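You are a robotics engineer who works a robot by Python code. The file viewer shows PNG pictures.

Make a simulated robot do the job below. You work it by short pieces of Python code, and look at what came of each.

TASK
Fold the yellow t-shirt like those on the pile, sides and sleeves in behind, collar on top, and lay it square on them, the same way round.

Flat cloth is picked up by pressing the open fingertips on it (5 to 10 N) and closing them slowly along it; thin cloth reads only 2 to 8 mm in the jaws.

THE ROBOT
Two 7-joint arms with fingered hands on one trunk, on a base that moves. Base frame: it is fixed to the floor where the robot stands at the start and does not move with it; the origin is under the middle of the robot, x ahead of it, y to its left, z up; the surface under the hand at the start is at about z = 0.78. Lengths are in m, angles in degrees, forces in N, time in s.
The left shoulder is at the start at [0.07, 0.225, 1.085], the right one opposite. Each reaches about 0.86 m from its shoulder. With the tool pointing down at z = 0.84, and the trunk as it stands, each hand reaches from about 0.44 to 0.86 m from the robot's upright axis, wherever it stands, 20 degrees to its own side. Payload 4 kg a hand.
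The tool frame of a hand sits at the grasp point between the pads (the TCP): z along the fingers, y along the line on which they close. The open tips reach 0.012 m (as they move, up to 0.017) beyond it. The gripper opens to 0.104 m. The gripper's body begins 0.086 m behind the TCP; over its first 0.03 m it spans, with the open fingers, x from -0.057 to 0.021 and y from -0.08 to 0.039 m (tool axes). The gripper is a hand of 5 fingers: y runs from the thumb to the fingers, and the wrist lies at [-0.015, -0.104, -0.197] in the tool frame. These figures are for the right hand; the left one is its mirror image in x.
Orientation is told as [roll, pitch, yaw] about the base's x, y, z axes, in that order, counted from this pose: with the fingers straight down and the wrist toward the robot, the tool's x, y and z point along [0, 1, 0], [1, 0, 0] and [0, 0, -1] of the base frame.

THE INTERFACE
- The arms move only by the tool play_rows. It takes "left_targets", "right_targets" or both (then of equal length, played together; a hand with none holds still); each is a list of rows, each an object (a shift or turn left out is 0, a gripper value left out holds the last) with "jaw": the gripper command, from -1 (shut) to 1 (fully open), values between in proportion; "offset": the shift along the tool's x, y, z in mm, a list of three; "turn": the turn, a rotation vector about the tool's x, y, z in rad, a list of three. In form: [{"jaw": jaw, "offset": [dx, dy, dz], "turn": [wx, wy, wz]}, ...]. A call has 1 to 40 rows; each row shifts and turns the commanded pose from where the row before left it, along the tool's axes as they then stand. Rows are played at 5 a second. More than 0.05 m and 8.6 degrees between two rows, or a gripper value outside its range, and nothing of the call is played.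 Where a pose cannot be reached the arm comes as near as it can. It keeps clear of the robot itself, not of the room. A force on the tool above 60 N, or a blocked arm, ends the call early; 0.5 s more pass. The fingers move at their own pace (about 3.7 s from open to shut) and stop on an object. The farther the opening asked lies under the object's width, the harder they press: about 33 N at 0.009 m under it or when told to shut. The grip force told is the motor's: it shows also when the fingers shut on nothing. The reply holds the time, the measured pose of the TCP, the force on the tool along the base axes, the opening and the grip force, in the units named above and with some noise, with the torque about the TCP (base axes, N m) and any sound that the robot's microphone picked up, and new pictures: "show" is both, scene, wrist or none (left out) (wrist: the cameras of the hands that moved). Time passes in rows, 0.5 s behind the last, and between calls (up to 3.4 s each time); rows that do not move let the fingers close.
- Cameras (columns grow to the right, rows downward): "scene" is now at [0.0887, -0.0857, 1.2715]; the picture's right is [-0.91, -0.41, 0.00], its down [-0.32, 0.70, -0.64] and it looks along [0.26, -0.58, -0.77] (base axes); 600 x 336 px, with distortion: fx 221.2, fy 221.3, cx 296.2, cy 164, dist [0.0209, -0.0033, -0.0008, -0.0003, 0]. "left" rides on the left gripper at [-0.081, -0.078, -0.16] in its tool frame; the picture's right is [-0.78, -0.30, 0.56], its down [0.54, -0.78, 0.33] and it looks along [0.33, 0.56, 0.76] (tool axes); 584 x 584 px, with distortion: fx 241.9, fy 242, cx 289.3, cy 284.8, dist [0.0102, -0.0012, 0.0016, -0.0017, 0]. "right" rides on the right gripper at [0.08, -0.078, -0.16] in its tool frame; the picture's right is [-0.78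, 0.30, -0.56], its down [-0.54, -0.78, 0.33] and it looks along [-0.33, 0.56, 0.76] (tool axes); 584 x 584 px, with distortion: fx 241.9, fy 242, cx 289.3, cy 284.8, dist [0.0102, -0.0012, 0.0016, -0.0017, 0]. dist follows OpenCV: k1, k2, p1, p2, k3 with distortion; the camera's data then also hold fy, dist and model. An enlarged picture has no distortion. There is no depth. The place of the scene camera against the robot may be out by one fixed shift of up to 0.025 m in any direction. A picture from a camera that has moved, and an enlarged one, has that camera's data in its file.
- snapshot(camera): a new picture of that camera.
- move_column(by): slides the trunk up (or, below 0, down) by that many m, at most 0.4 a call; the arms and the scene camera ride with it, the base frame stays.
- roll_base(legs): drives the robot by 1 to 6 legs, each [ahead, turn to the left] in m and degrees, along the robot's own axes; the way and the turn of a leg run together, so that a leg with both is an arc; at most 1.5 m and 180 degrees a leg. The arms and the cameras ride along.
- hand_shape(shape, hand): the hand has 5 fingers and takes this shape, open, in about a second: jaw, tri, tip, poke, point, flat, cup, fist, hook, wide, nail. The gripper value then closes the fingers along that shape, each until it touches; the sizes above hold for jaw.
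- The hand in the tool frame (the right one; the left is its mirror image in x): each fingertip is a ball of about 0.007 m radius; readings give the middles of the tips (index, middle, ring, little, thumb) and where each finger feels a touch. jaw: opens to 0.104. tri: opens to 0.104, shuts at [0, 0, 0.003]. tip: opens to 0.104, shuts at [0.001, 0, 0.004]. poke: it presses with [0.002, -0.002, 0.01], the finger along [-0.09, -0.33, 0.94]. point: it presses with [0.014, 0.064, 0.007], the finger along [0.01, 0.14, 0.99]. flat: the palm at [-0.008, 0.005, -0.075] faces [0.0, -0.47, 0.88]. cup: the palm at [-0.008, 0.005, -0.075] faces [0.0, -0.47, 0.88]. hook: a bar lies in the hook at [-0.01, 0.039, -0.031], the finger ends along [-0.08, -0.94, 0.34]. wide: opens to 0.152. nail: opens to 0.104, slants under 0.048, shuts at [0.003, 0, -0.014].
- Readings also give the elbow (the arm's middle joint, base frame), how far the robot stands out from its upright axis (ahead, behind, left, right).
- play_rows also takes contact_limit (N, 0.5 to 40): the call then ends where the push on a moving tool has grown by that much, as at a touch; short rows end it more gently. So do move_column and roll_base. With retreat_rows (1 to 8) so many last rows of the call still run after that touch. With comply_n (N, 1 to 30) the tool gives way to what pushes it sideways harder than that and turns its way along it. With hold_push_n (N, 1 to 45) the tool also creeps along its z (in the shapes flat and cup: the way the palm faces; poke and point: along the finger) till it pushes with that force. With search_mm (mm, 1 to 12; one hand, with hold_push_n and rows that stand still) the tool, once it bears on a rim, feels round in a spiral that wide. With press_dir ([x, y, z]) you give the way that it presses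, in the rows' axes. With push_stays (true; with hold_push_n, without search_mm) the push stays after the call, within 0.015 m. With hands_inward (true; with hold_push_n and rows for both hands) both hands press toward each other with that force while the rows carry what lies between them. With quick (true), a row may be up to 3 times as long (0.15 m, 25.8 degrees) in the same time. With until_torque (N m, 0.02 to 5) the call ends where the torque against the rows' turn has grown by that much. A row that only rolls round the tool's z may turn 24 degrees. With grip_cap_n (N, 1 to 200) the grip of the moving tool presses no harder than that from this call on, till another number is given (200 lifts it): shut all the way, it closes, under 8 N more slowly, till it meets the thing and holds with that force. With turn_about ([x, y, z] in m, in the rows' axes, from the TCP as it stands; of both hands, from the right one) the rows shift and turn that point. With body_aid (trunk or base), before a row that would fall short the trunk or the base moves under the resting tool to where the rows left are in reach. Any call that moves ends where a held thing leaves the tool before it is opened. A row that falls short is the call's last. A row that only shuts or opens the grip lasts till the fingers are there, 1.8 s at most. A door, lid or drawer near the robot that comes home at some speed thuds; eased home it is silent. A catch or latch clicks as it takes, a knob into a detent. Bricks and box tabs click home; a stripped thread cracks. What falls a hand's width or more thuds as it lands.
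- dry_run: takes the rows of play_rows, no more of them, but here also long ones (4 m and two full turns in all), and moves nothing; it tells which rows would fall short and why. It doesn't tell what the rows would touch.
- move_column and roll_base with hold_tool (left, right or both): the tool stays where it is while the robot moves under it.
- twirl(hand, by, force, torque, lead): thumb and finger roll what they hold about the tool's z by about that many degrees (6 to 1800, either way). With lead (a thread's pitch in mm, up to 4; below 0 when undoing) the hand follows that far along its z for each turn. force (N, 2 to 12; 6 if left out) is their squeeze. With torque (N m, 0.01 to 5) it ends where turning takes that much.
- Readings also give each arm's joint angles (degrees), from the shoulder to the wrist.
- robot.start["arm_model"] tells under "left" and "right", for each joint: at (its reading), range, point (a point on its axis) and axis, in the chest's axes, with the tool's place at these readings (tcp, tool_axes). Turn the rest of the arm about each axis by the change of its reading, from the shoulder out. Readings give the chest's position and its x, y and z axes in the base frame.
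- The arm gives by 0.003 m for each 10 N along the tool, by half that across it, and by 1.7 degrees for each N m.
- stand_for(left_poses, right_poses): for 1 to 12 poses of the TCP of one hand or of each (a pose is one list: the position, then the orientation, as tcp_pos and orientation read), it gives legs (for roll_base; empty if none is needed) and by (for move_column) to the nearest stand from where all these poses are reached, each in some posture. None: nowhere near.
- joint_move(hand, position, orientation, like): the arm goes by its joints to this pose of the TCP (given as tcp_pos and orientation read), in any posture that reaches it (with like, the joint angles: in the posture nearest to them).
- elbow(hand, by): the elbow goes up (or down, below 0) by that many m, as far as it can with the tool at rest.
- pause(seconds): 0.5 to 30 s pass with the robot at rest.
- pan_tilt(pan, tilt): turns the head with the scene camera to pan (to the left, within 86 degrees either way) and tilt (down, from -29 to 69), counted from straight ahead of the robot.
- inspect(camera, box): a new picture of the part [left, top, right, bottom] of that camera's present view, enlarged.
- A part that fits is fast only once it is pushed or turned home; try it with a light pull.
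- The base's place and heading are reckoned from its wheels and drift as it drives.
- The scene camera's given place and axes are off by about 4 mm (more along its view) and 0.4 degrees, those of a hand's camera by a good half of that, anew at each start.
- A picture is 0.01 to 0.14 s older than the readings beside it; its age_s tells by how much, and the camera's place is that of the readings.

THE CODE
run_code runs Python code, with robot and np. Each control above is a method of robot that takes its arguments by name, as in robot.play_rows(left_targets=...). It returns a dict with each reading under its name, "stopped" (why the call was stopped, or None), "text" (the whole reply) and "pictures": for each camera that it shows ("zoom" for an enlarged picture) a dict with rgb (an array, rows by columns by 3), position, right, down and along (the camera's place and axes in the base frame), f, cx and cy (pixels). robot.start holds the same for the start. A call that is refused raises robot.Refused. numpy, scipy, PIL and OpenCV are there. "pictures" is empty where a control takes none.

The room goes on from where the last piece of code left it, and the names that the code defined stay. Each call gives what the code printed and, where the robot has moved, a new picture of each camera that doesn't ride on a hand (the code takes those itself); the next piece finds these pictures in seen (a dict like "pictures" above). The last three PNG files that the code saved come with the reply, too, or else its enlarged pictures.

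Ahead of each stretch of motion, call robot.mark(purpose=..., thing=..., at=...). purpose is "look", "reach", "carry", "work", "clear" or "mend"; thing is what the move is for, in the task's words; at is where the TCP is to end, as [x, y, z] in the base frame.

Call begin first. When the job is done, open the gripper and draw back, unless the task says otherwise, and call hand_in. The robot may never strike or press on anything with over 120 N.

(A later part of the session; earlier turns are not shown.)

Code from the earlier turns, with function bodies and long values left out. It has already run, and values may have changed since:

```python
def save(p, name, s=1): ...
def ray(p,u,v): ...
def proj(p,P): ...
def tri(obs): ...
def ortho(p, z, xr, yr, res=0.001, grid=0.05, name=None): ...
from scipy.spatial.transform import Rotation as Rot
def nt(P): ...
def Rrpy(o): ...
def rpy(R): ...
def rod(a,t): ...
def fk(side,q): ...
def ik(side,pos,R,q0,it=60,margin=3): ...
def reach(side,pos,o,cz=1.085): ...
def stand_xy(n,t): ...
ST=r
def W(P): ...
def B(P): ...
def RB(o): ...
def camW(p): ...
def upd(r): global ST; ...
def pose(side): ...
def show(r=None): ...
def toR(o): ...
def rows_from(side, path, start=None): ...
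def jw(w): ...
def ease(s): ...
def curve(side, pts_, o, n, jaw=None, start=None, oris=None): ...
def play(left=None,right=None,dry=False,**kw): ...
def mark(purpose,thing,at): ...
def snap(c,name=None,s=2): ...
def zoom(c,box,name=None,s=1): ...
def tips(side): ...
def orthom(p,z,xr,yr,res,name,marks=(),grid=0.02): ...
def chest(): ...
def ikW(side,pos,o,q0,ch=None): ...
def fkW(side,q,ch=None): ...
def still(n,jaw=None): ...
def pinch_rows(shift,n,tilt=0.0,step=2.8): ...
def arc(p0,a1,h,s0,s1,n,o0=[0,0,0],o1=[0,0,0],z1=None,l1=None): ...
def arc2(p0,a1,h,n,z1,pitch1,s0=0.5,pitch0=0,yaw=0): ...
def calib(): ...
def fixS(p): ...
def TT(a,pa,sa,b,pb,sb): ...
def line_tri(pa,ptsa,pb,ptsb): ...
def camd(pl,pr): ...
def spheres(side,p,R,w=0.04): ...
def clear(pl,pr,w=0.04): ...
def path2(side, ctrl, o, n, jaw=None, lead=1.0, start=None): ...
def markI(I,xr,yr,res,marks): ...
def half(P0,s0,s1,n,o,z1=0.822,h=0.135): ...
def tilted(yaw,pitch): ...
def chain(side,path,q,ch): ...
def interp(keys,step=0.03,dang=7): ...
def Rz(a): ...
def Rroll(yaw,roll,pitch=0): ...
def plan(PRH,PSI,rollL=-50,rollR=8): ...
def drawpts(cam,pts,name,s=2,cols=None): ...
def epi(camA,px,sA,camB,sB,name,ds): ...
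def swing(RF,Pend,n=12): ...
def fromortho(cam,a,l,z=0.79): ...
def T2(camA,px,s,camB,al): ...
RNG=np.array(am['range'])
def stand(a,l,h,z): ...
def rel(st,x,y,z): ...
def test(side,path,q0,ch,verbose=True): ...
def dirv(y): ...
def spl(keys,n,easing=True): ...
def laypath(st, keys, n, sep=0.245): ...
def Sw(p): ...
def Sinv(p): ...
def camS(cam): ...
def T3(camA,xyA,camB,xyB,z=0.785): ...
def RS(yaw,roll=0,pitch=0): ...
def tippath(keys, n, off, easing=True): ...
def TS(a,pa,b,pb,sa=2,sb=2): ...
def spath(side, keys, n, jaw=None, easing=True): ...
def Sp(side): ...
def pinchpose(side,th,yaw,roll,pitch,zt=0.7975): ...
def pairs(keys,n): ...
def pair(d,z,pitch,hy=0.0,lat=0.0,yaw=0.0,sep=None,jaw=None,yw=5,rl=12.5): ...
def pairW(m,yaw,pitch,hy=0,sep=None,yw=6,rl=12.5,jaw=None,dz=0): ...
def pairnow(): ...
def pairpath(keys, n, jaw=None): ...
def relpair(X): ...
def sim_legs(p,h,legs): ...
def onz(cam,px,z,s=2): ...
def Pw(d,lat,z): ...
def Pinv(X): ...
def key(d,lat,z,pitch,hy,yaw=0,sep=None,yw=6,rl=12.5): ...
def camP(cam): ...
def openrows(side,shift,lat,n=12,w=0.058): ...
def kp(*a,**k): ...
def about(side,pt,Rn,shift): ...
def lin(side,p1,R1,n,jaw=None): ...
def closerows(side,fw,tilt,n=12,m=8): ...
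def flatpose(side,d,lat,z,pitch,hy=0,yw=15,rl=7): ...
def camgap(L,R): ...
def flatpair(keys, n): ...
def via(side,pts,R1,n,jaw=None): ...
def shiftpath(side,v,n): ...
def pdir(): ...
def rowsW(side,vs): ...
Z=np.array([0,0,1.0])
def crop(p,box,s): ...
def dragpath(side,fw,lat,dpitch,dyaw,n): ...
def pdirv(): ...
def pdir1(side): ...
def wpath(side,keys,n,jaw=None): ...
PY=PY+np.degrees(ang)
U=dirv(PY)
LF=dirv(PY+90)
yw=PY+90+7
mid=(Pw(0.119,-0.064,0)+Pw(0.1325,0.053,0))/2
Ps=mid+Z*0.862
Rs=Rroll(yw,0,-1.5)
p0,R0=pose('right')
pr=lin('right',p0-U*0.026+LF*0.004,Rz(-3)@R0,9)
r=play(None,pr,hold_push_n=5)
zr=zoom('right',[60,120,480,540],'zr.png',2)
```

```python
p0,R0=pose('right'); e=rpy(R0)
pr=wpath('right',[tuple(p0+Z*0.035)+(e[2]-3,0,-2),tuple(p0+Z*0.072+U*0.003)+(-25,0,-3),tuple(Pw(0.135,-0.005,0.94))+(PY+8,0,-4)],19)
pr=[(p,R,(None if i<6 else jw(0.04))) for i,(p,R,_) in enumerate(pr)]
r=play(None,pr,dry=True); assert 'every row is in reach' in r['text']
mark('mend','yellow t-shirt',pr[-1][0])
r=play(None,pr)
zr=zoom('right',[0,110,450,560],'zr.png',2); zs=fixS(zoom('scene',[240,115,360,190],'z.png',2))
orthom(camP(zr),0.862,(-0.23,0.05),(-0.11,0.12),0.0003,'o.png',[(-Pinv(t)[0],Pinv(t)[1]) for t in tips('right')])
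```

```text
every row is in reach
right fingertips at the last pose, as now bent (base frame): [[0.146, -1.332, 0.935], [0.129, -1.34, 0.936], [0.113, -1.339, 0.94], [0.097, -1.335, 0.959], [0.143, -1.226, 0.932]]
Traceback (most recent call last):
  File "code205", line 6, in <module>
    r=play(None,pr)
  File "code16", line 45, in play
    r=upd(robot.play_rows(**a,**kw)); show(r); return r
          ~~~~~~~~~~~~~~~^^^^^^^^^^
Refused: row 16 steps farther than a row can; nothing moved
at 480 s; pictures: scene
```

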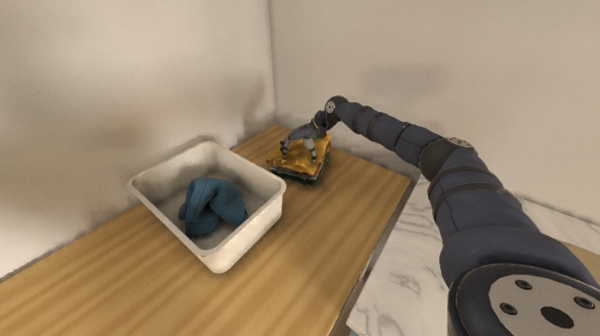

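```python
Rend=Rroll(PY+8,0,-4)
up=[(p0+Z*z_,R0,None) for z_ in (0.004,0.013,0.026)]
rv=Rot.from_matrix(R0.T@Rend).as_rotvec(); n=15; P1=Pw(0.135,-0.005,0.94); out=[]
for i in range(1,n+1):
    u=i/n; s=u-np.sin(2*np.pi*u)/(2*np.pi)*0.35; zz=1-(1-u)**3
    P=p0+(P1-p0)*s; P[2]=p0[2]+0.026+(P1[2]-p0[2]-0.026)*zz
    out.append((P,R0@Rot.from_rotvec(rv*s).as_matrix(),None if i<3 else jw(0.04)))
pr=up+out
print(max(np.degrees(np.linalg.norm(x['turn'])) for x in rows_from('right',pr)))
r=play(None,pr)
zr=zoom('right',[0,110,450,560],'zr.png',2); zs=fixS(zoom('scene',[240,115,360,190],'z.png',2))
orthom(camP(zr),0.862,(-0.23,0.05),(-0.11,0.12),0.0003,'o.png',[(-Pinv(t)[0],Pinv(t)[1]) for t in tips('right')])
```

```text
7.712867001109881
t 486.2 stopped None
left pos [ 0.7869 -0.0733  1.0572] rpy [-10.1 -40.  -26.3] F [-1.2 -0.3 -1.8] w 0.0 gf 0.2 q [124.9, 74.0, -127.3, 122.4, 18.0, -27.5, 90.7] elb [0.465 0.323 1.177]
right pos [ 0.6307 -0.7588  0.9365] rpy [ -0.4  -3.5 -67.9] F [-0.5  0.7 -0.2] w 0.038 gf 0.1 q [80.6, 55.3, -75.7, 82.6, 44.4, -86.4, 76.1] elb [ 0.266 -0.686  1.098]
stops so far: 1
at 486 s; pictures: scene, zr.png, z.png, o.png
```

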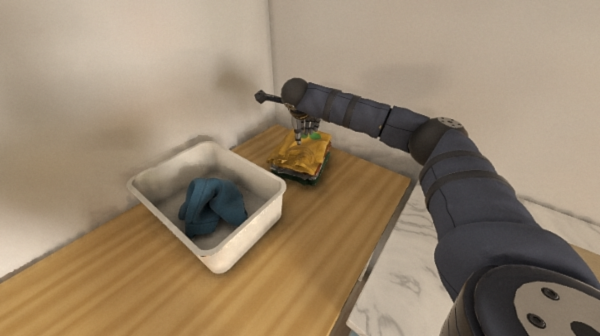

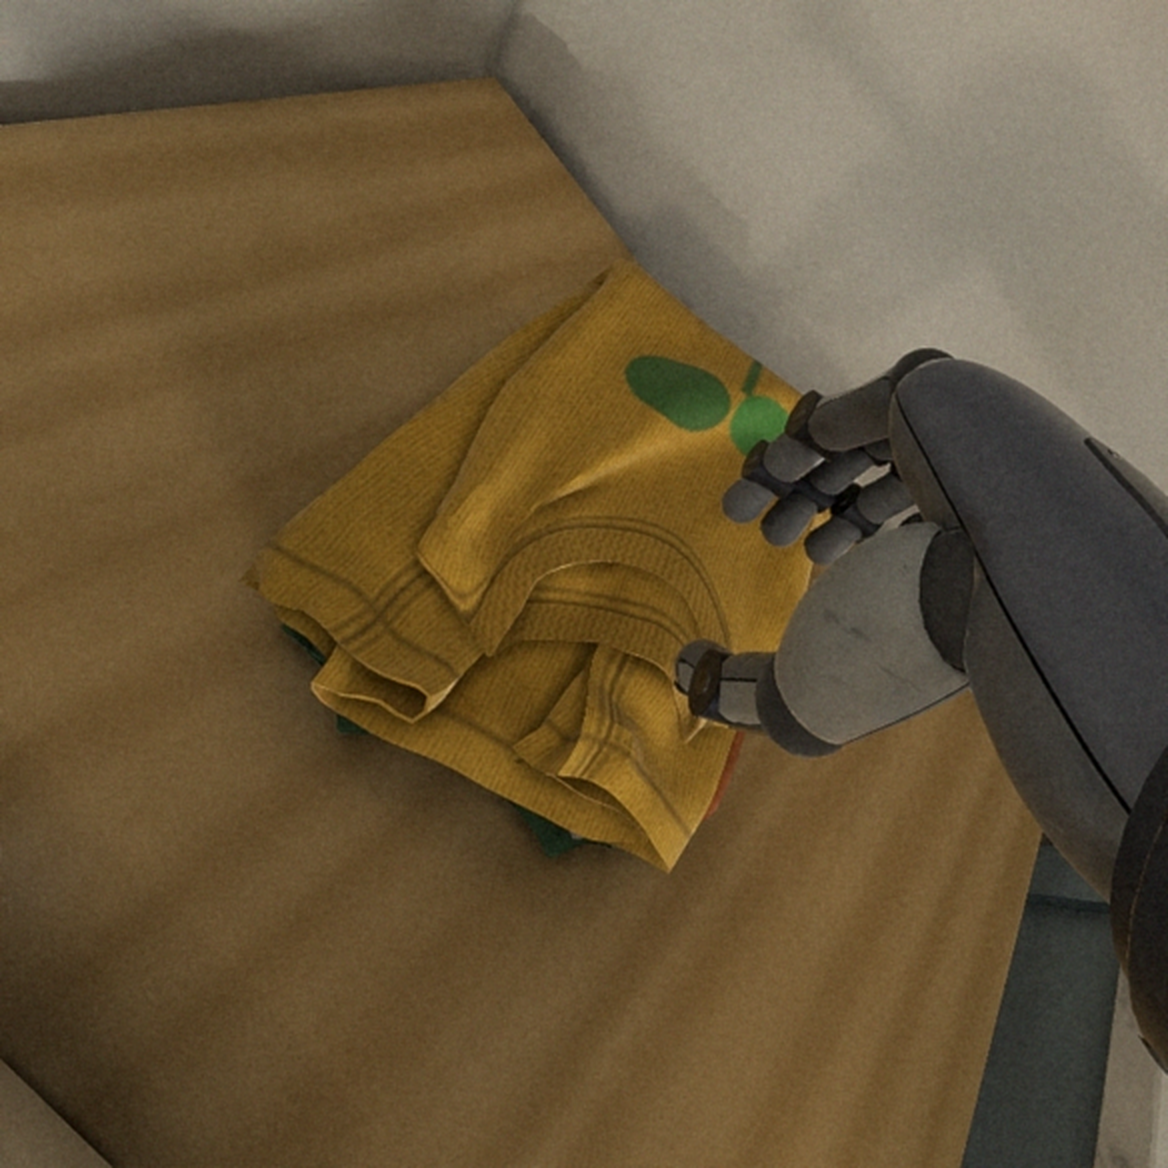

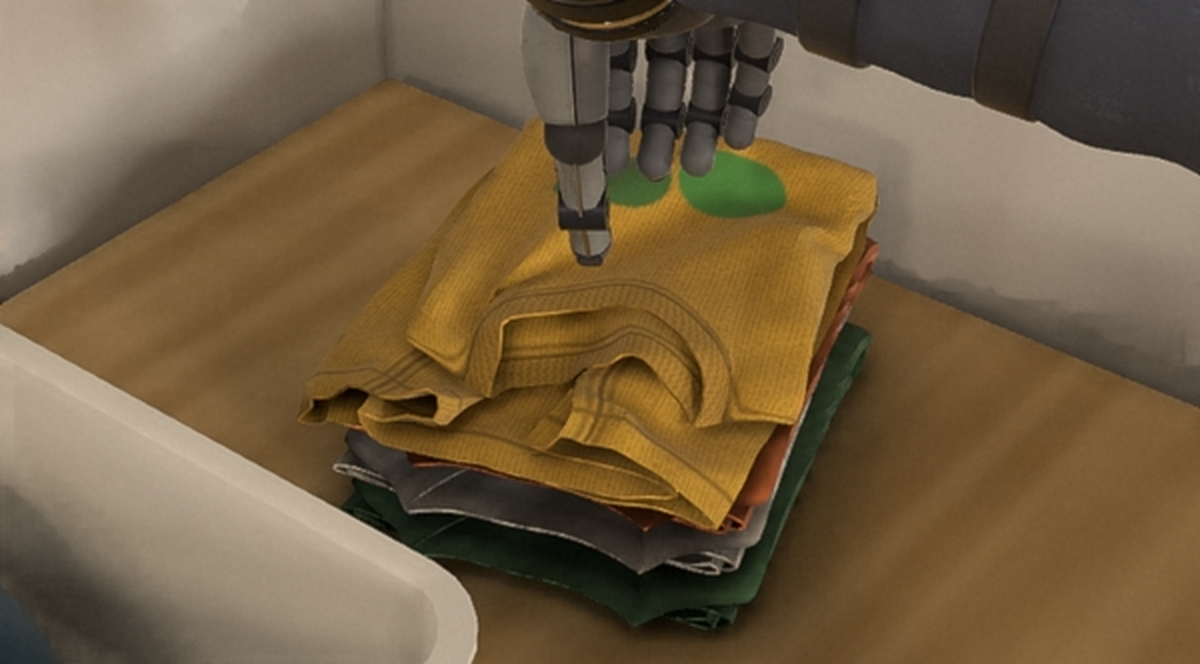

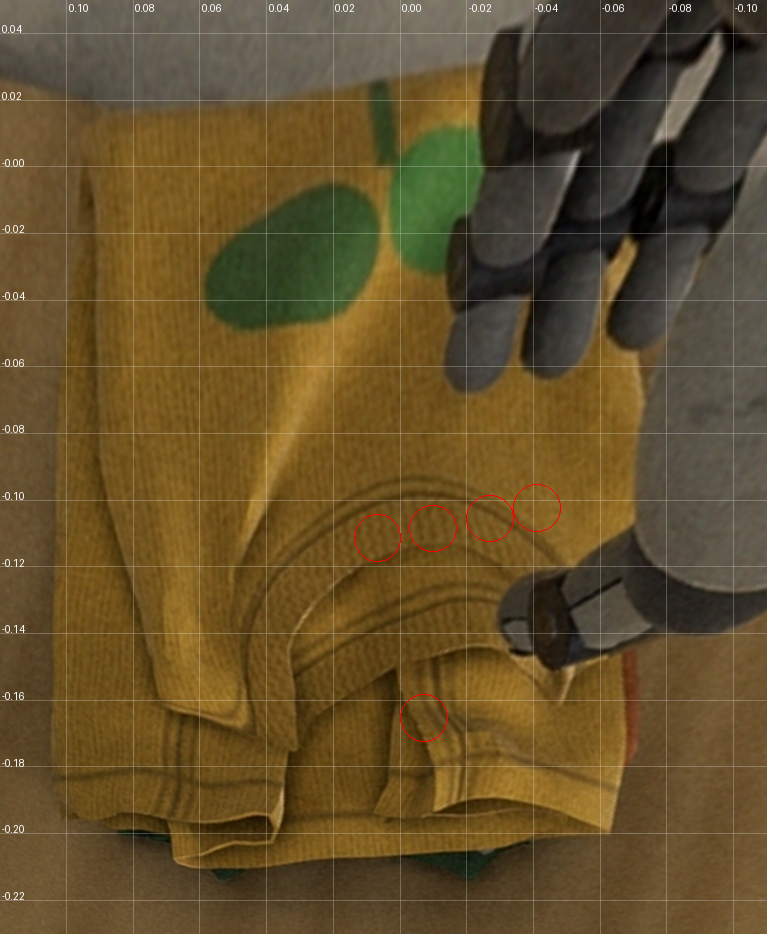

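```python
import inspect as _i
zs=zoom('scene',[240,115,360,190],'s.png',2)
zr=zoom('right',[0,110,450,560],'r.png',2)
print(pose('right')); print([np.round(Pinv(t),4) for t in tips('right')])
```

```text
(array([ 0.6307, -0.7588,  0.9365]), array([[ 0.9267,  0.3755,  0.0165],
       [ 0.3758, -0.9248, -0.0592],
       [-0.007 ,  0.061 , -0.9981]]))
[array([0.1114, 0.0068, 0.9339]), array([ 0.1085, -0.0099,  0.9338]), array([ 0.1055, -0.0269,  0.9385]), array([ 0.1024, -0.0411,  0.95  ]), array([ 0.1653, -0.0071,  0.9319])]
at 486 s; pictures: s.png, r.png
```

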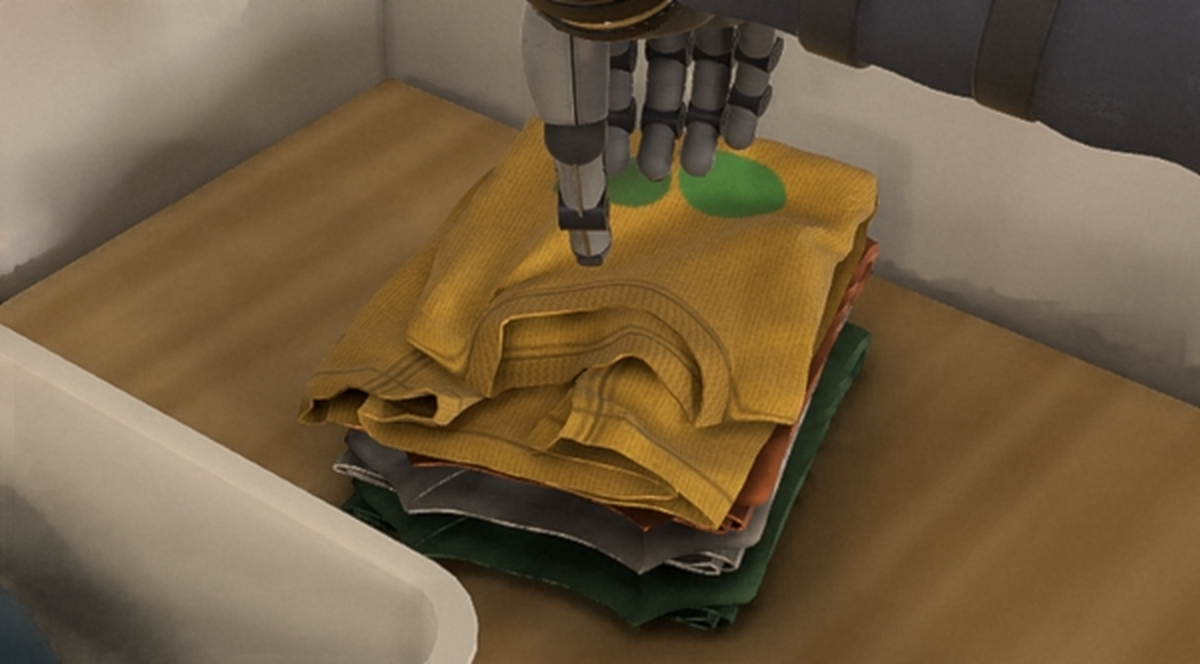

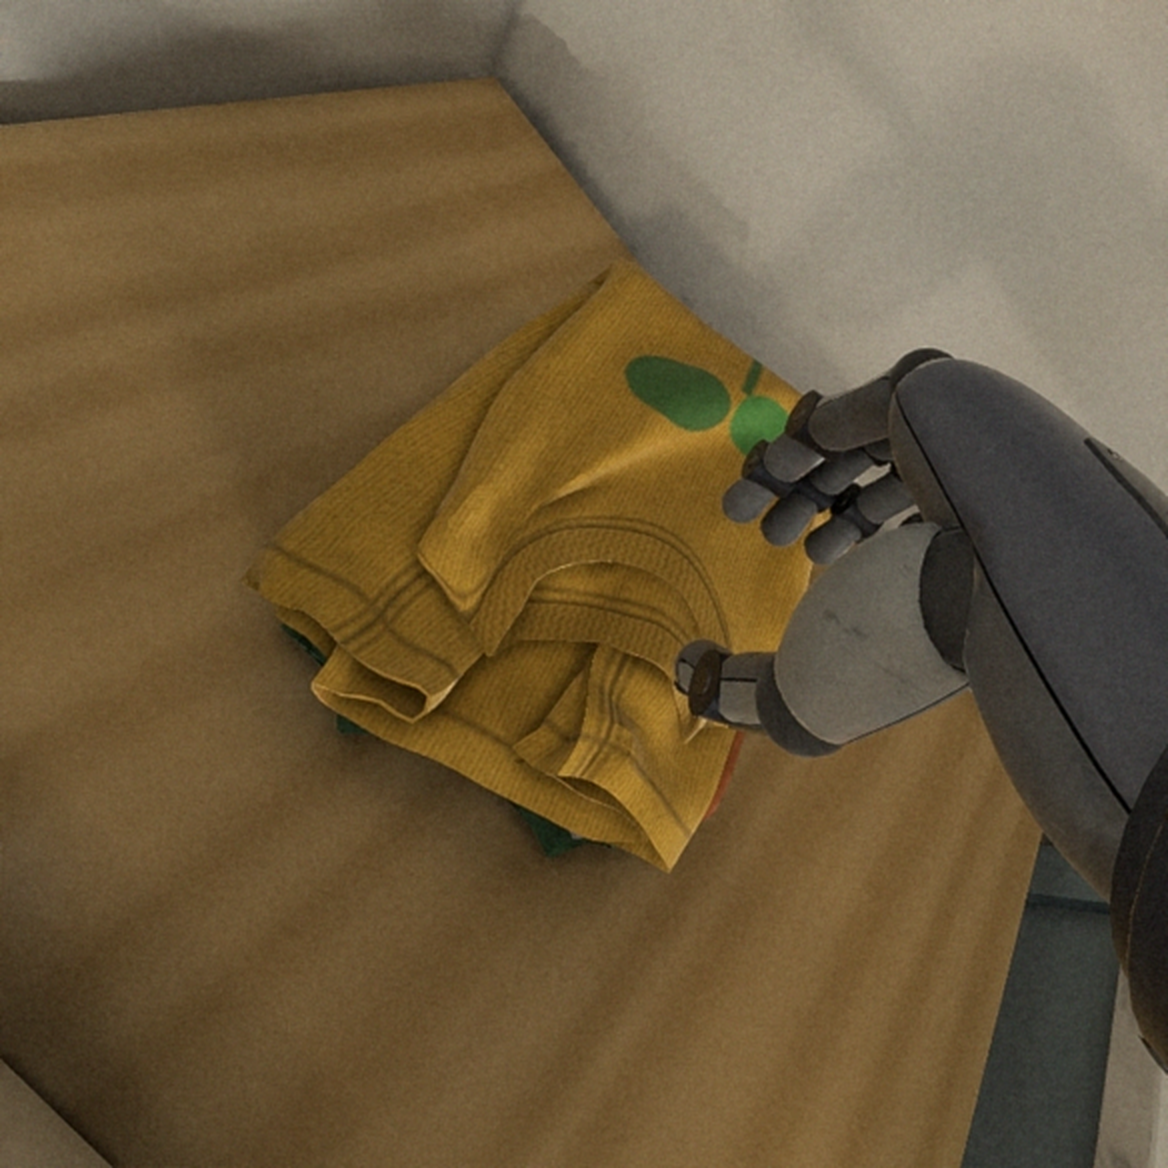

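```python
orthom(camP(zr),0.862,(-0.23,0.05),(-0.11,0.12),0.0003,'o.png',[(-0.167,0.015),(-0.12,0.015)])
z1=zoom('scene',[270,140,330,180],'s.png',2)
z2=zoom('right',[140,290,290,440],'r.png',2)
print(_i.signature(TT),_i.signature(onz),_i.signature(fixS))
print(z1['rgb'].shape,z2['rgb'].shape)
```

```text
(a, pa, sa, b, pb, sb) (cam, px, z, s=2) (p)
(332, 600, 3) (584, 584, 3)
at 486 s; pictures: o.png, s.png, r.png
```

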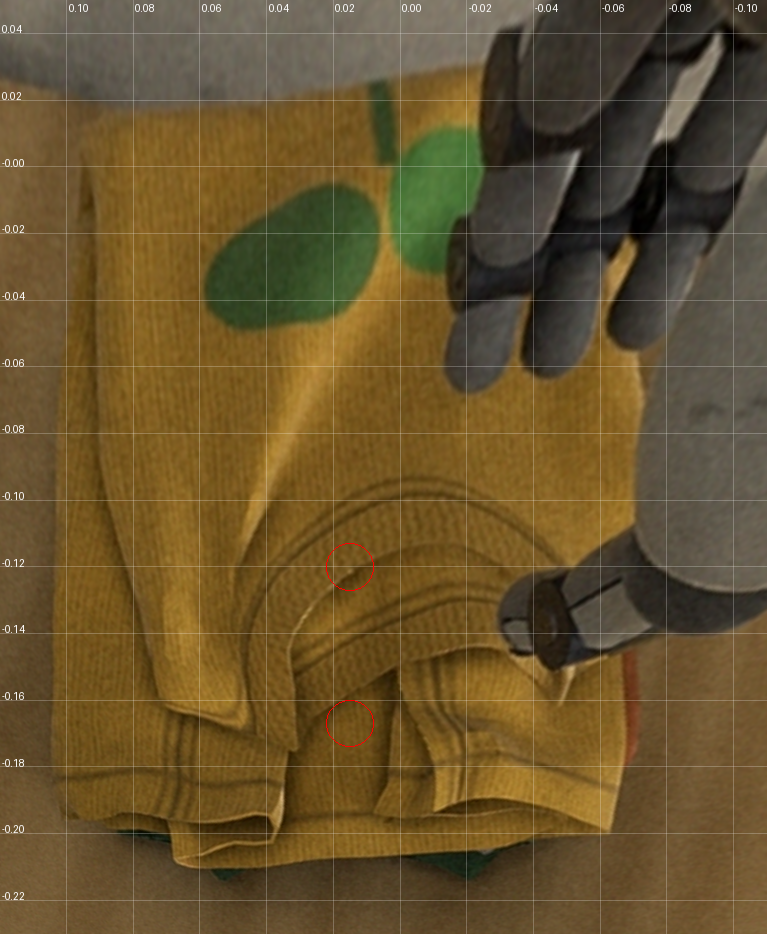

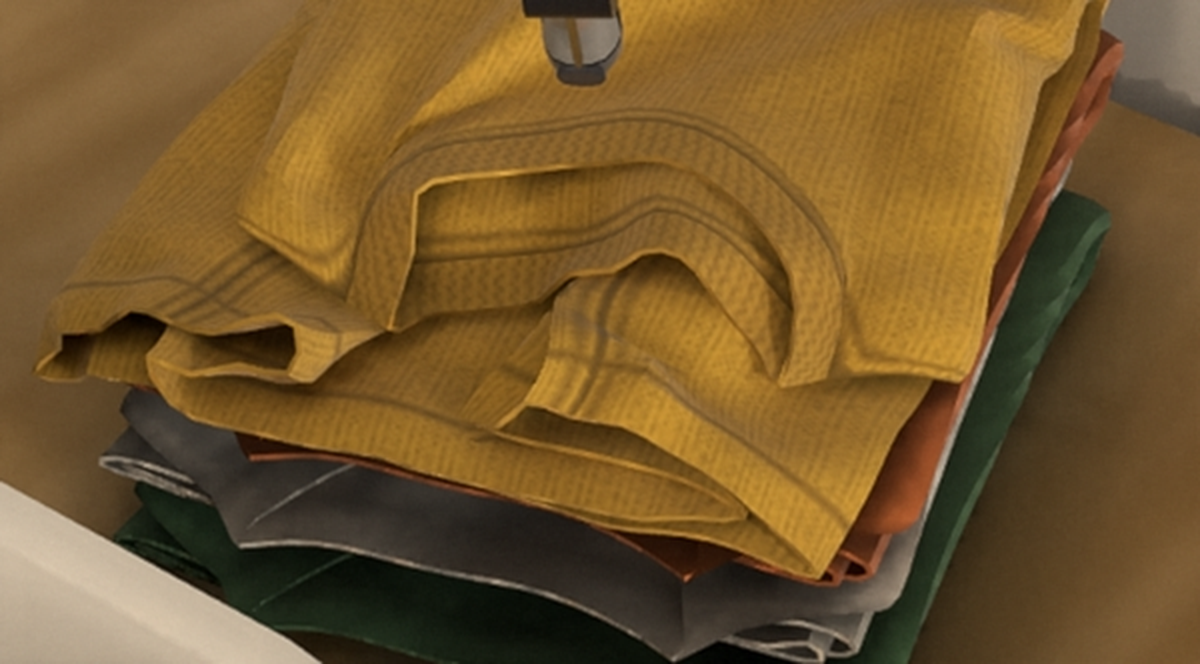

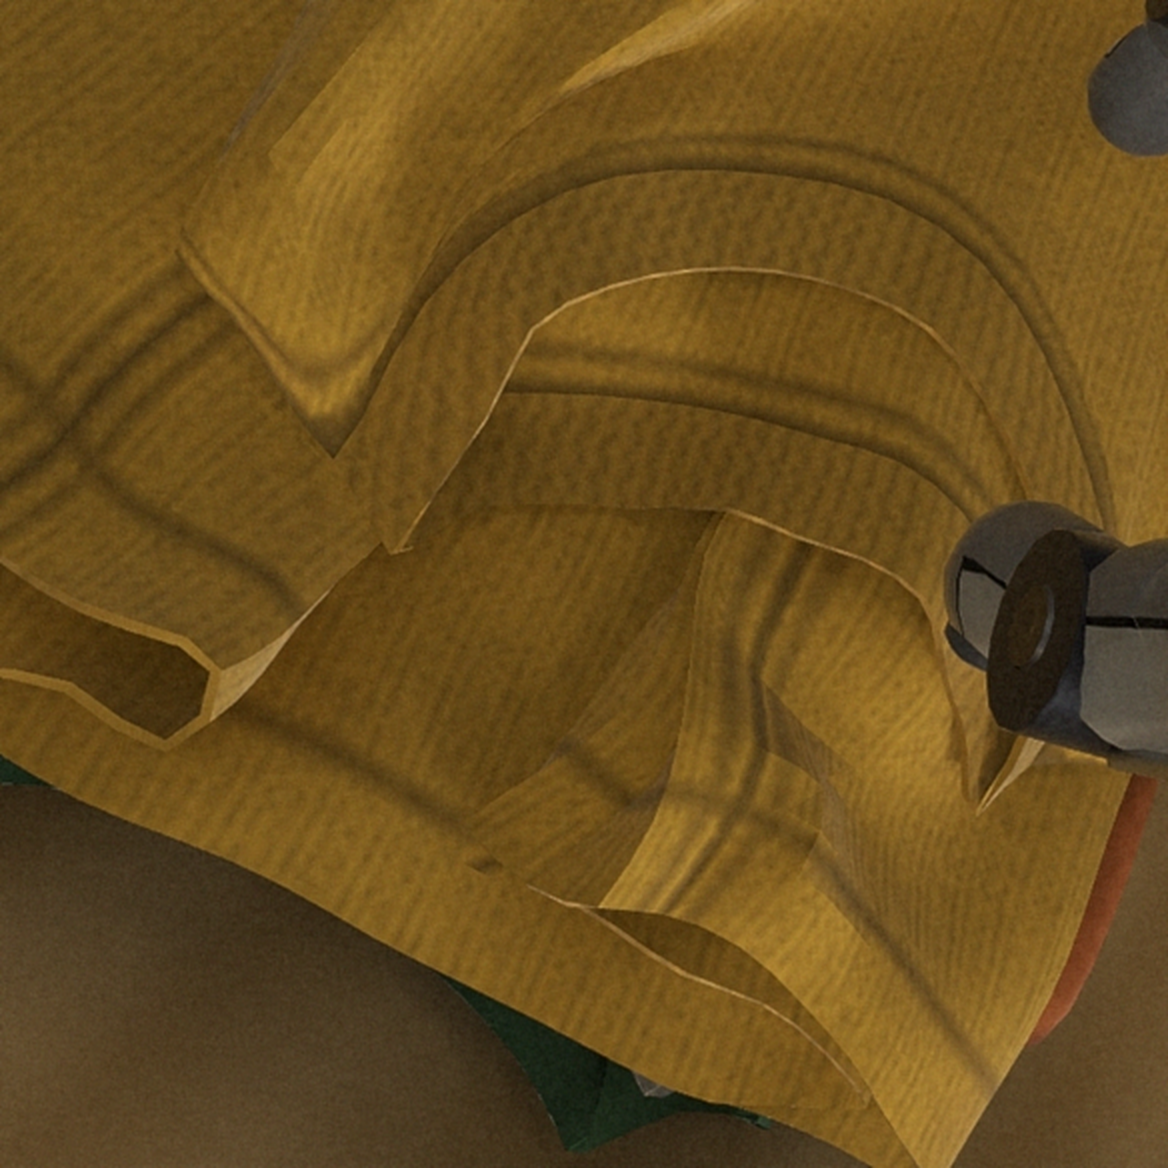

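```python
pts={'Lneck':((393,330),(395,550)),'Rneck':((780,385),(980,810)),'frontL':((418,192),(533,332)),'backmid':((578,272),(725,512)),'arch':((665,252),(905,580)),
'Lsh':((240,220),(180,248)),'flapL':((297,322),(220,672)),'flapR':((526,405),(600,907)),'hemR':((820,577),(935,1168)),'Lsh2':((345,298),(333,457))}
for k,(a,b) in pts.items():
    r=TT(z1,a,2,z2,b,2)
    try: print(k,Pinv(r[0] if isinstance(r,tuple) else r), r[1] if isinstance(r,tuple) else '')
    except Exception as e: print(k,r,e)
```

```text
Lneck [0.169  0.0293 0.8326] 0.0028
Rneck [ 0.1571 -0.0562  0.8381] 0.0045
frontL [0.1439 0.0342 0.8515] 0.0031
backmid [ 0.1437 -0.0031  0.8407] 0.0026
arch [ 0.1434 -0.0243  0.854 ] 0.0044
Lsh [0.1558 0.0728 0.8398] 0.0023
flapL [0.1938 0.0394 0.8497] 0.0028
flapR [ 0.1928 -0.0131  0.8446] 0.0038
hemR [ 0.194  -0.0795  0.8228] 0.0047
Lsh2 [0.1645 0.0427 0.834 ] 0.0029
at 486 s; pictures: none, as the robot has not moved
```

```python
z1f=fixS(z1)
for k,(a,b) in pts.items():
    r=TT(z1f,a,2,z2,b,2); print(k,Pinv(r[0]),r[1])
# calibration with the thumb tip
print('thumb',Pinv(tips('right')[4]))
def projP(cam,X,s=2):
    D=np.array(X)-cam['position']; z=D@cam['along']; return np.round([(cam['cx']+cam['f']*(D@cam['right'])/z+.5)*s-.5,(cam['cy']+cam['f']*(D@cam['down'])/z+.5)*s-.5],0)
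print(projP(z1,tips('right')[4]),projP(z1f,tips('right')[4]),projP(z2,tips('right')[4]),projP(z2,tips('right')[0]))
print([projP(zs,t) for t in tips('right')]);print([projP(fixS(zs),t) for t in tips('right')])
```

```text
Lneck [0.171  0.028  0.8543] 0.0027
Rneck [ 0.1568 -0.0541  0.8544] 0.0026
frontL [0.1478 0.0325 0.8729] 0.003
backmid [ 0.1458 -0.0029  0.8598] 0.0039
arch [ 0.1446 -0.0233  0.8711] 0.0026
Lsh [0.1609 0.0683 0.8648] 0.0025
flapL [0.1945 0.0377 0.8712] 0.0022
flapR [ 0.192  -0.0121  0.863 ] 0.0023
hemR [ 0.1918 -0.0766  0.8388] 0.0021
Lsh2 [0.1673 0.0405 0.8565] 0.0024
thumb [ 0.1653 -0.0071  0.9319]
[569. -34.] [545.  54.] [1012.  579.] [1135.   72.]
[array([604., 121.]), array([647., 127.]), array([691., 121.]), array([730.,  99.]), array([584., 203.])]
[array([592., 165.]), array([635., 170.]), array([679., 165.]), array([719., 143.]), array([571., 250.])]
at 486 s; pictures: none, as the robot has not moved
```

```python
p2={'cross':((603,355),(740,810)),'crease':((645,360),(820,830)),'bend':((603,322),(757,665)),'gapseam':((478,433),(480,862)),'bandseam':((660,222),(915,470)),'front':((655,163),(925,325)),'flapedge':((550,350),(675,790))}
for k,(a,b) in p2.items():
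    r=TT(z1f,a,2,z2,b,2); print(k,Pinv(r[0]),r[1])
print({k:ST[k] for k in ST if k.startswith('right')})
```

```text
cross [ 0.1755 -0.0211  0.8657] 0.0035
crease [ 0.1731 -0.0303  0.866 ] 0.0025
bend [ 0.16   -0.0153  0.8613] 0.003
gapseam [ 0.1924 -0.001   0.8521] 0.0028
bandseam [ 0.1316 -0.0177  0.8688] 0.0019
front [ 0.1142 -0.0092  0.8696] 0.0025
flapedge [ 0.1788 -0.0117  0.8671] 0.0024
{'right_tcp_pos': [0.1412, -1.2808, 0.9365], 'right_orientation': [-0.4, -3.5, -91.5], 'right_force': [-0.2, 0.9, -0.2], 'right_ft_torque': [-0.3, 0.03, -0.03], 'right_width': 0.038, 'right_finger_force': 0.1, 'right_shape': 'jaw', 'right_fingertips': [[0.0065, 0.027, 0.0042], [-0.0105, 0.0275, 0.0045], [-0.0277, 0.0283, -0.0001], [-0.0423, 0.03, -0.0114], [0.0006, -0.0283, 0.0029]], 'right_joint angles': [80.6, 55.3, -75.7, 82.6, 44.4, -86.4, 76.1], 'right_elbow': [-0.164, -1.068, 1.098], "right joints allow a turn about the tool's z of": [80.0, -120.0]}
at 486 s; pictures: none, as the robot has not moved
```

```python
def tcp_for_thumb(Xth,R,w): return np.array(Xth)-R@np.array([0.0006,-(w/2+0.0093),0.003])
q0=ST['right_joint angles']
print(RNG)
for dy in (0,8,15,25):
  for pt in (-12,-20,-28):
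    R=Rroll(PY+dy,0,pt); p=tcp_for_thumb(Pw(0.163,-0.022,0.863),R,0.028)
    pth=lin('right',p,R,8)+[(p-U*0.01*k+np.array([0,0,0.005*k]),R,None) for k in range(1,5)]
    print(dy,pt,end=' '); test('right',pth,q0,chest())
```

```text
[[ -66.  170.]
 [ -23.  147.]
 [-147.  147.]
 [   2.  144.]
 [-164.  164.]
 [-115.  115.]
 [-172.  172.]]
0 -12 right err [0.] margin [ 90.  78.  67.  48. 120.  20.  75.] qend [ 74.  56. -80.  96.  33. -95.  97.]
0 -20 right err [0.] margin [ 90.  78.  64.  45. 120.  17.  71.] qend [ 74.  55. -82.  99.  24. -98. 101.]
0 -28 right err [0.] margin [ 90.  77.  61.  43. 121.  13.  68.] qend [  73.   54.  -85.  101.   16. -102.  104.]
8 -12 right err [0.] margin [ 90.  78.  67.  45. 120.  26.  80.] qend [ 74.  59. -80.  99.  32. -89.  92.]
8 -20 right err [0.] margin [ 90.  79.  64.  42. 120.  24.  75.] qend [ 73.  59. -82. 102.  23. -91.  97.]
8 -28 right err [0.] margin [ 90.  79.  62.  39. 121.  21.  72.] qend [ 71.  58. -85. 105.  14. -94. 100.]
15 -12 right err [0.] margin [ 90.  79.  67.  44. 120.  29.  85.] qend [ 73.  61. -79. 100.  32. -83.  87.]
15 -20 right err [0.] margin [ 90.  79.  65.  40. 120.  29.  79.] qend [ 72.  62. -82. 104.  23. -84.  93.]
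15 -28 right err [0.] margin [ 90.  79.  62.  37. 121.  28.  75.] qend [ 70.  61. -84. 107.  12. -87.  97.]
25 -12 right err [0.] margin [ 90.  79.  67.  42. 120.  29.  92.] qend [ 73.  65. -79. 102.  34. -73.  80.]
25 -20 right err [0.] margin [ 90.  79.  66.  38. 120.  29.  85.] qend [ 71.  66. -81. 106.  23. -74.  87.]
25 -28 right err [0.] margin [ 90.  79.  63.  34. 121.  29.  79.] qend [ 69.  66. -83. 110.  11. -75.  93.]
at 486 s; pictures: none, as the robot has not moved
```

```python
Rs=Rroll(PY+8,0,-20); ps=tcp_for_thumb(Pw(0.164,-0.021,0.865),Rs,0.028)
mark('reach','yellow t-shirt collar',ps)
r=play(right=lin('right',ps,Rs,8,jw(0.028)))
print([Pinv(t) for t in tips('right')])
z1=zoom('scene',[270,140,330,180],'s.png',2)
z2=zoom('right',[170,220,400,450],'r.png',2)
```

```text
t 488.1 stopped None
left pos [ 0.7868 -0.0734  1.0573] rpy [-10.1 -40.  -26.3] F [-1.8 -0.4 -1.4] w 0.0 gf 0.0 q [124.9, 74.0, -127.3, 122.4, 18.0, -27.5, 90.7] elb [0.465 0.323 1.177]
right pos [ 0.6153 -0.7571  0.8758] rpy [  0.  -20.1 -68. ] F [ 0.9  0.3 -0.6] w 0.026 gf 0.0 q [70.7, 58.5, -81.4, 94.6, 21.8, -83.6, 94.2] elb [ 0.242 -0.69   1.067]
stops so far: 1
[array([ 0.1231, -0.0095,  0.8794]), array([ 0.1205, -0.0262,  0.8789]), array([ 0.1183, -0.0419,  0.8835]), array([ 0.1181, -0.058 ,  0.8961]), array([ 0.1619, -0.0207,  0.8662])]
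at 488 s; pictures: scene, s.png, r.png
```

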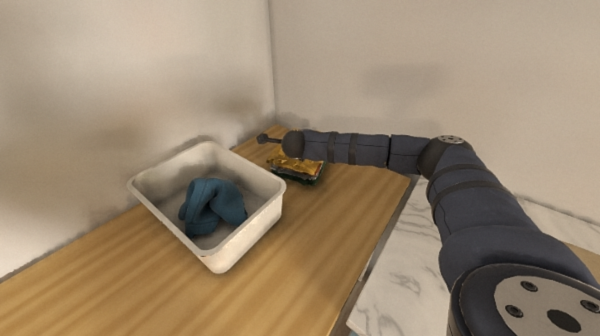

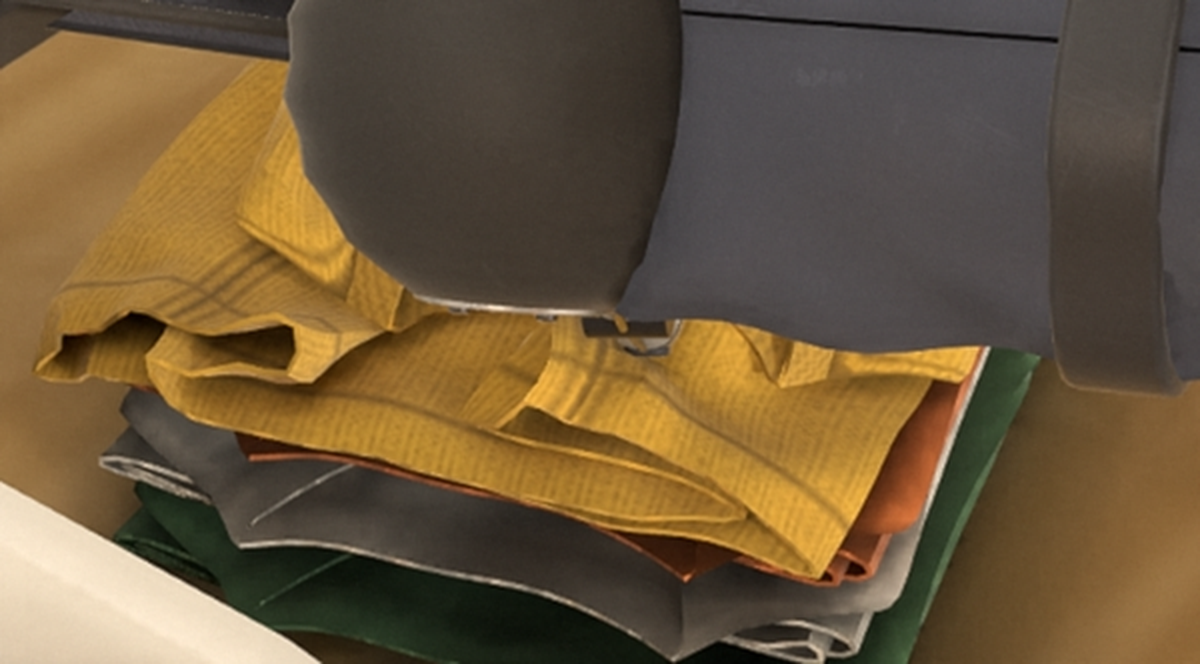

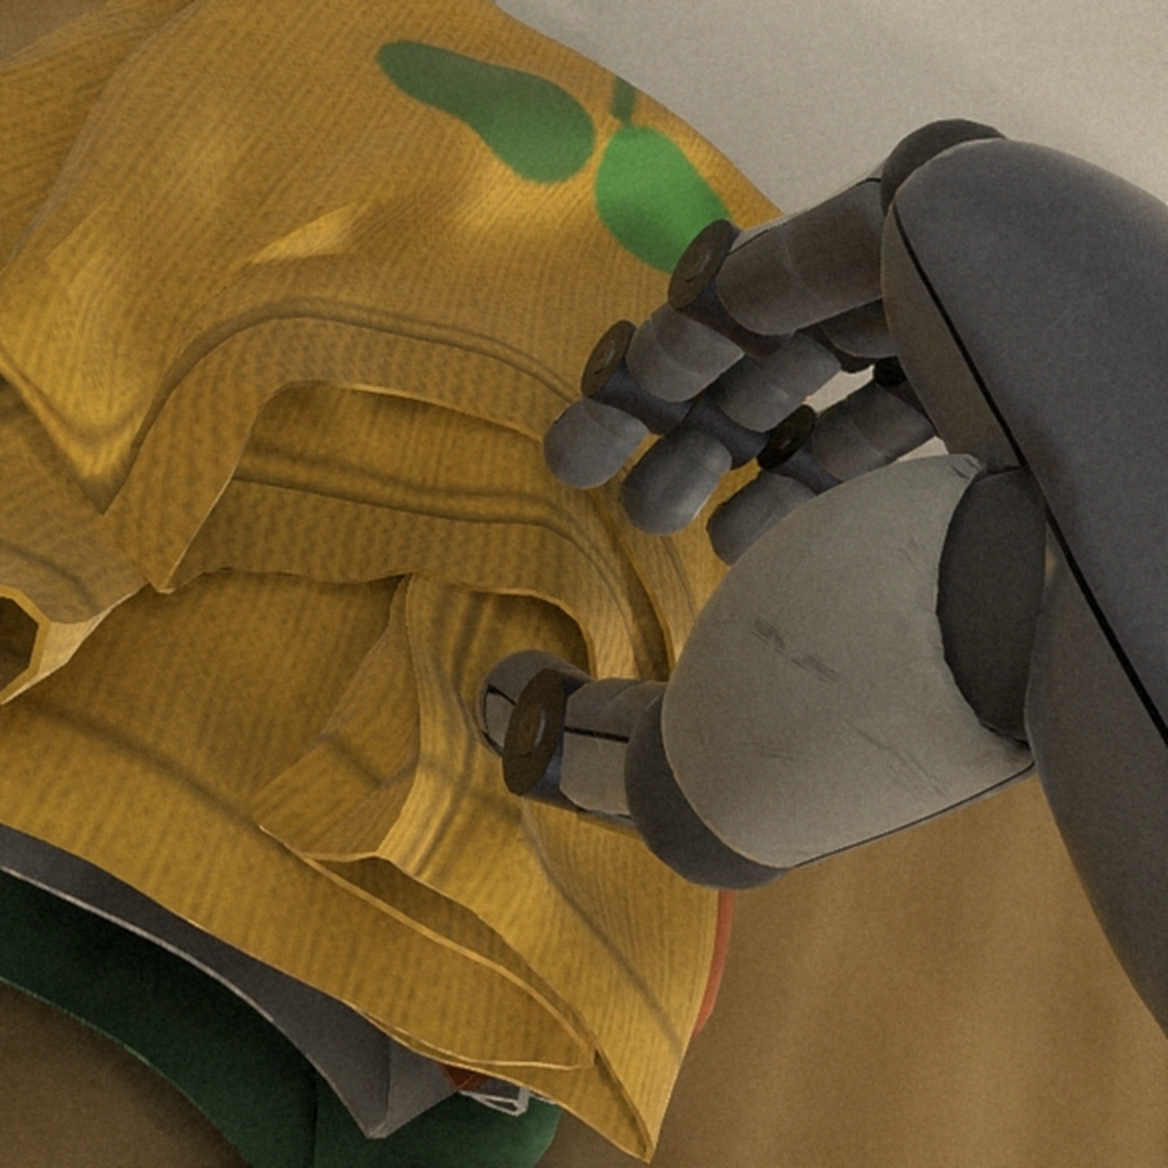

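```python
p,R=pose('right')
mark('reach','yellow t-shirt collar',p+U*0.016-Z*0.002)
rows=rowsW('right',[-Z*0.0035+U*0.001,U*0.003-Z*0.001])
pr=pinch_rows(12,8)
dn=R.T@(-Z*0.0008)*1000
for i in range(5): pr[i]['offset']=[float(a+b) for a,b in zip(pr[i]['offset'],dn)]
r=upd(robot.play_rows(right_targets=rows+pr,grip_cap_n=14)); show(r)
print([Pinv(t) for t in tips('right')]); print({k:ST[k] for k in ST if 'touch' in k})
z2=zoom('right',[170,220,400,450],'r.png',2)
```

```text
t 490.3 stopped None
left pos [ 0.7868 -0.0734  1.0573] rpy [-10.1 -40.  -26.3] F [-1.7 -0.3 -1.1] w 0.0 gf 0.1 q [124.9, 74.0, -127.3, 122.4, 18.0, -27.5, 90.7] elb [0.465 0.323 1.177]
right pos [ 0.6198 -0.7713  0.871 ] rpy [  0.  -20.1 -68. ] F [ 0.4  1.8 -1. ] w 0.0 gf 14.7 q [70.4, 58.1, -81.1, 91.4, 21.8, -80.9, 93.1] elb [ 0.243 -0.689  1.065]
stops so far: 1
[array([ 0.1262, -0.0098,  0.8663]), array([ 0.1234, -0.0263,  0.8666]), array([ 0.1234, -0.0437,  0.8704]), array([ 0.1249, -0.0601,  0.8823]), array([ 0.1346, -0.0185,  0.8643])]
{}
at 490 s; pictures: scene, r.png
```

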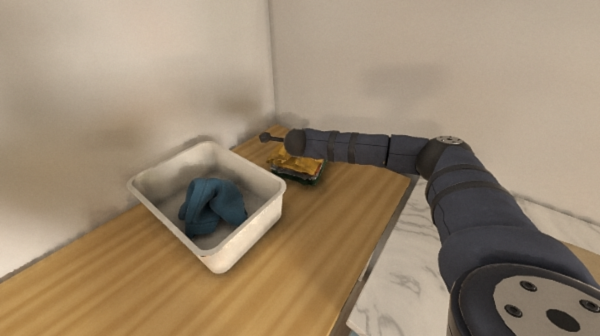

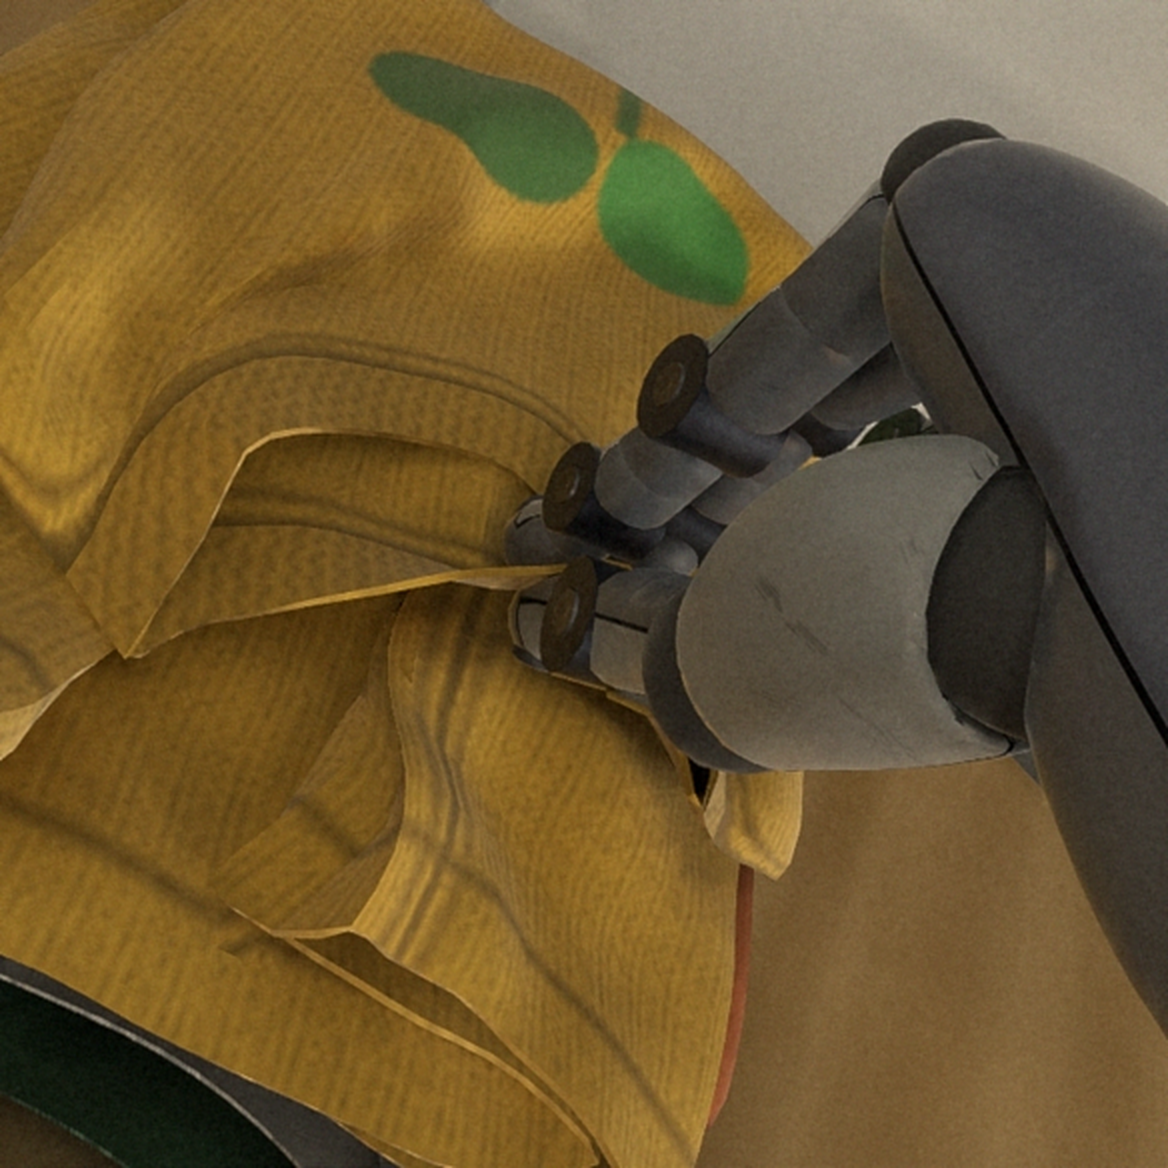

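```python
p,R=pose('right'); pG=p.copy()
p1=p-U*0.028+LF*0.010+Z*0.032
mark('work','yellow t-shirt collar',p1)
path=wpath('right',[tuple(p-U*0.006+LF*0.002+Z*0.02)+(PY+8,0,-21),tuple(p1)+(PY+8,0,-24)],9)
r=play(right=path)
print([Pinv(t) for t in tips('right')])
zs=zoom('scene',[255,130,345,185],'s.png',2)
zr=zoom('right',[0,110,450,560],'r.png',2)
orthom(camP(zr),0.862,(-0.23,0.05),(-0.11,0.12),0.0003,'o.png',[])
```

```text
t 492.7 stopped None
left pos [ 0.7868 -0.0734  1.0573] rpy [-10.1 -40.  -26.3] F [-1.7 -0.2 -1.5] w 0.0 gf 0.0 q [124.9, 74.0, -127.3, 122.4, 18.1, -27.5, 90.7] elb [0.465 0.323 1.177]
right pos [ 0.6225 -0.7417  0.9028] rpy [ -0.1 -23.8 -68.4] F [ 0.3 -0.9 -1.9] w 0.0 gf 13.8 q [73.2, 56.8, -82.2, 97.3, 19.3, -89.0, 95.1] elb [ 0.253 -0.687  1.072]
stops so far: 1
[array([ 0.1527, -0.0013,  0.8999]), array([ 0.1518, -0.0166,  0.8984]), array([ 0.1517, -0.0341,  0.9022]), array([ 0.154 , -0.0506,  0.9139]), array([ 0.1622, -0.0088,  0.8957])]
at 493 s; pictures: scene, s.png, r.png, o.png
```

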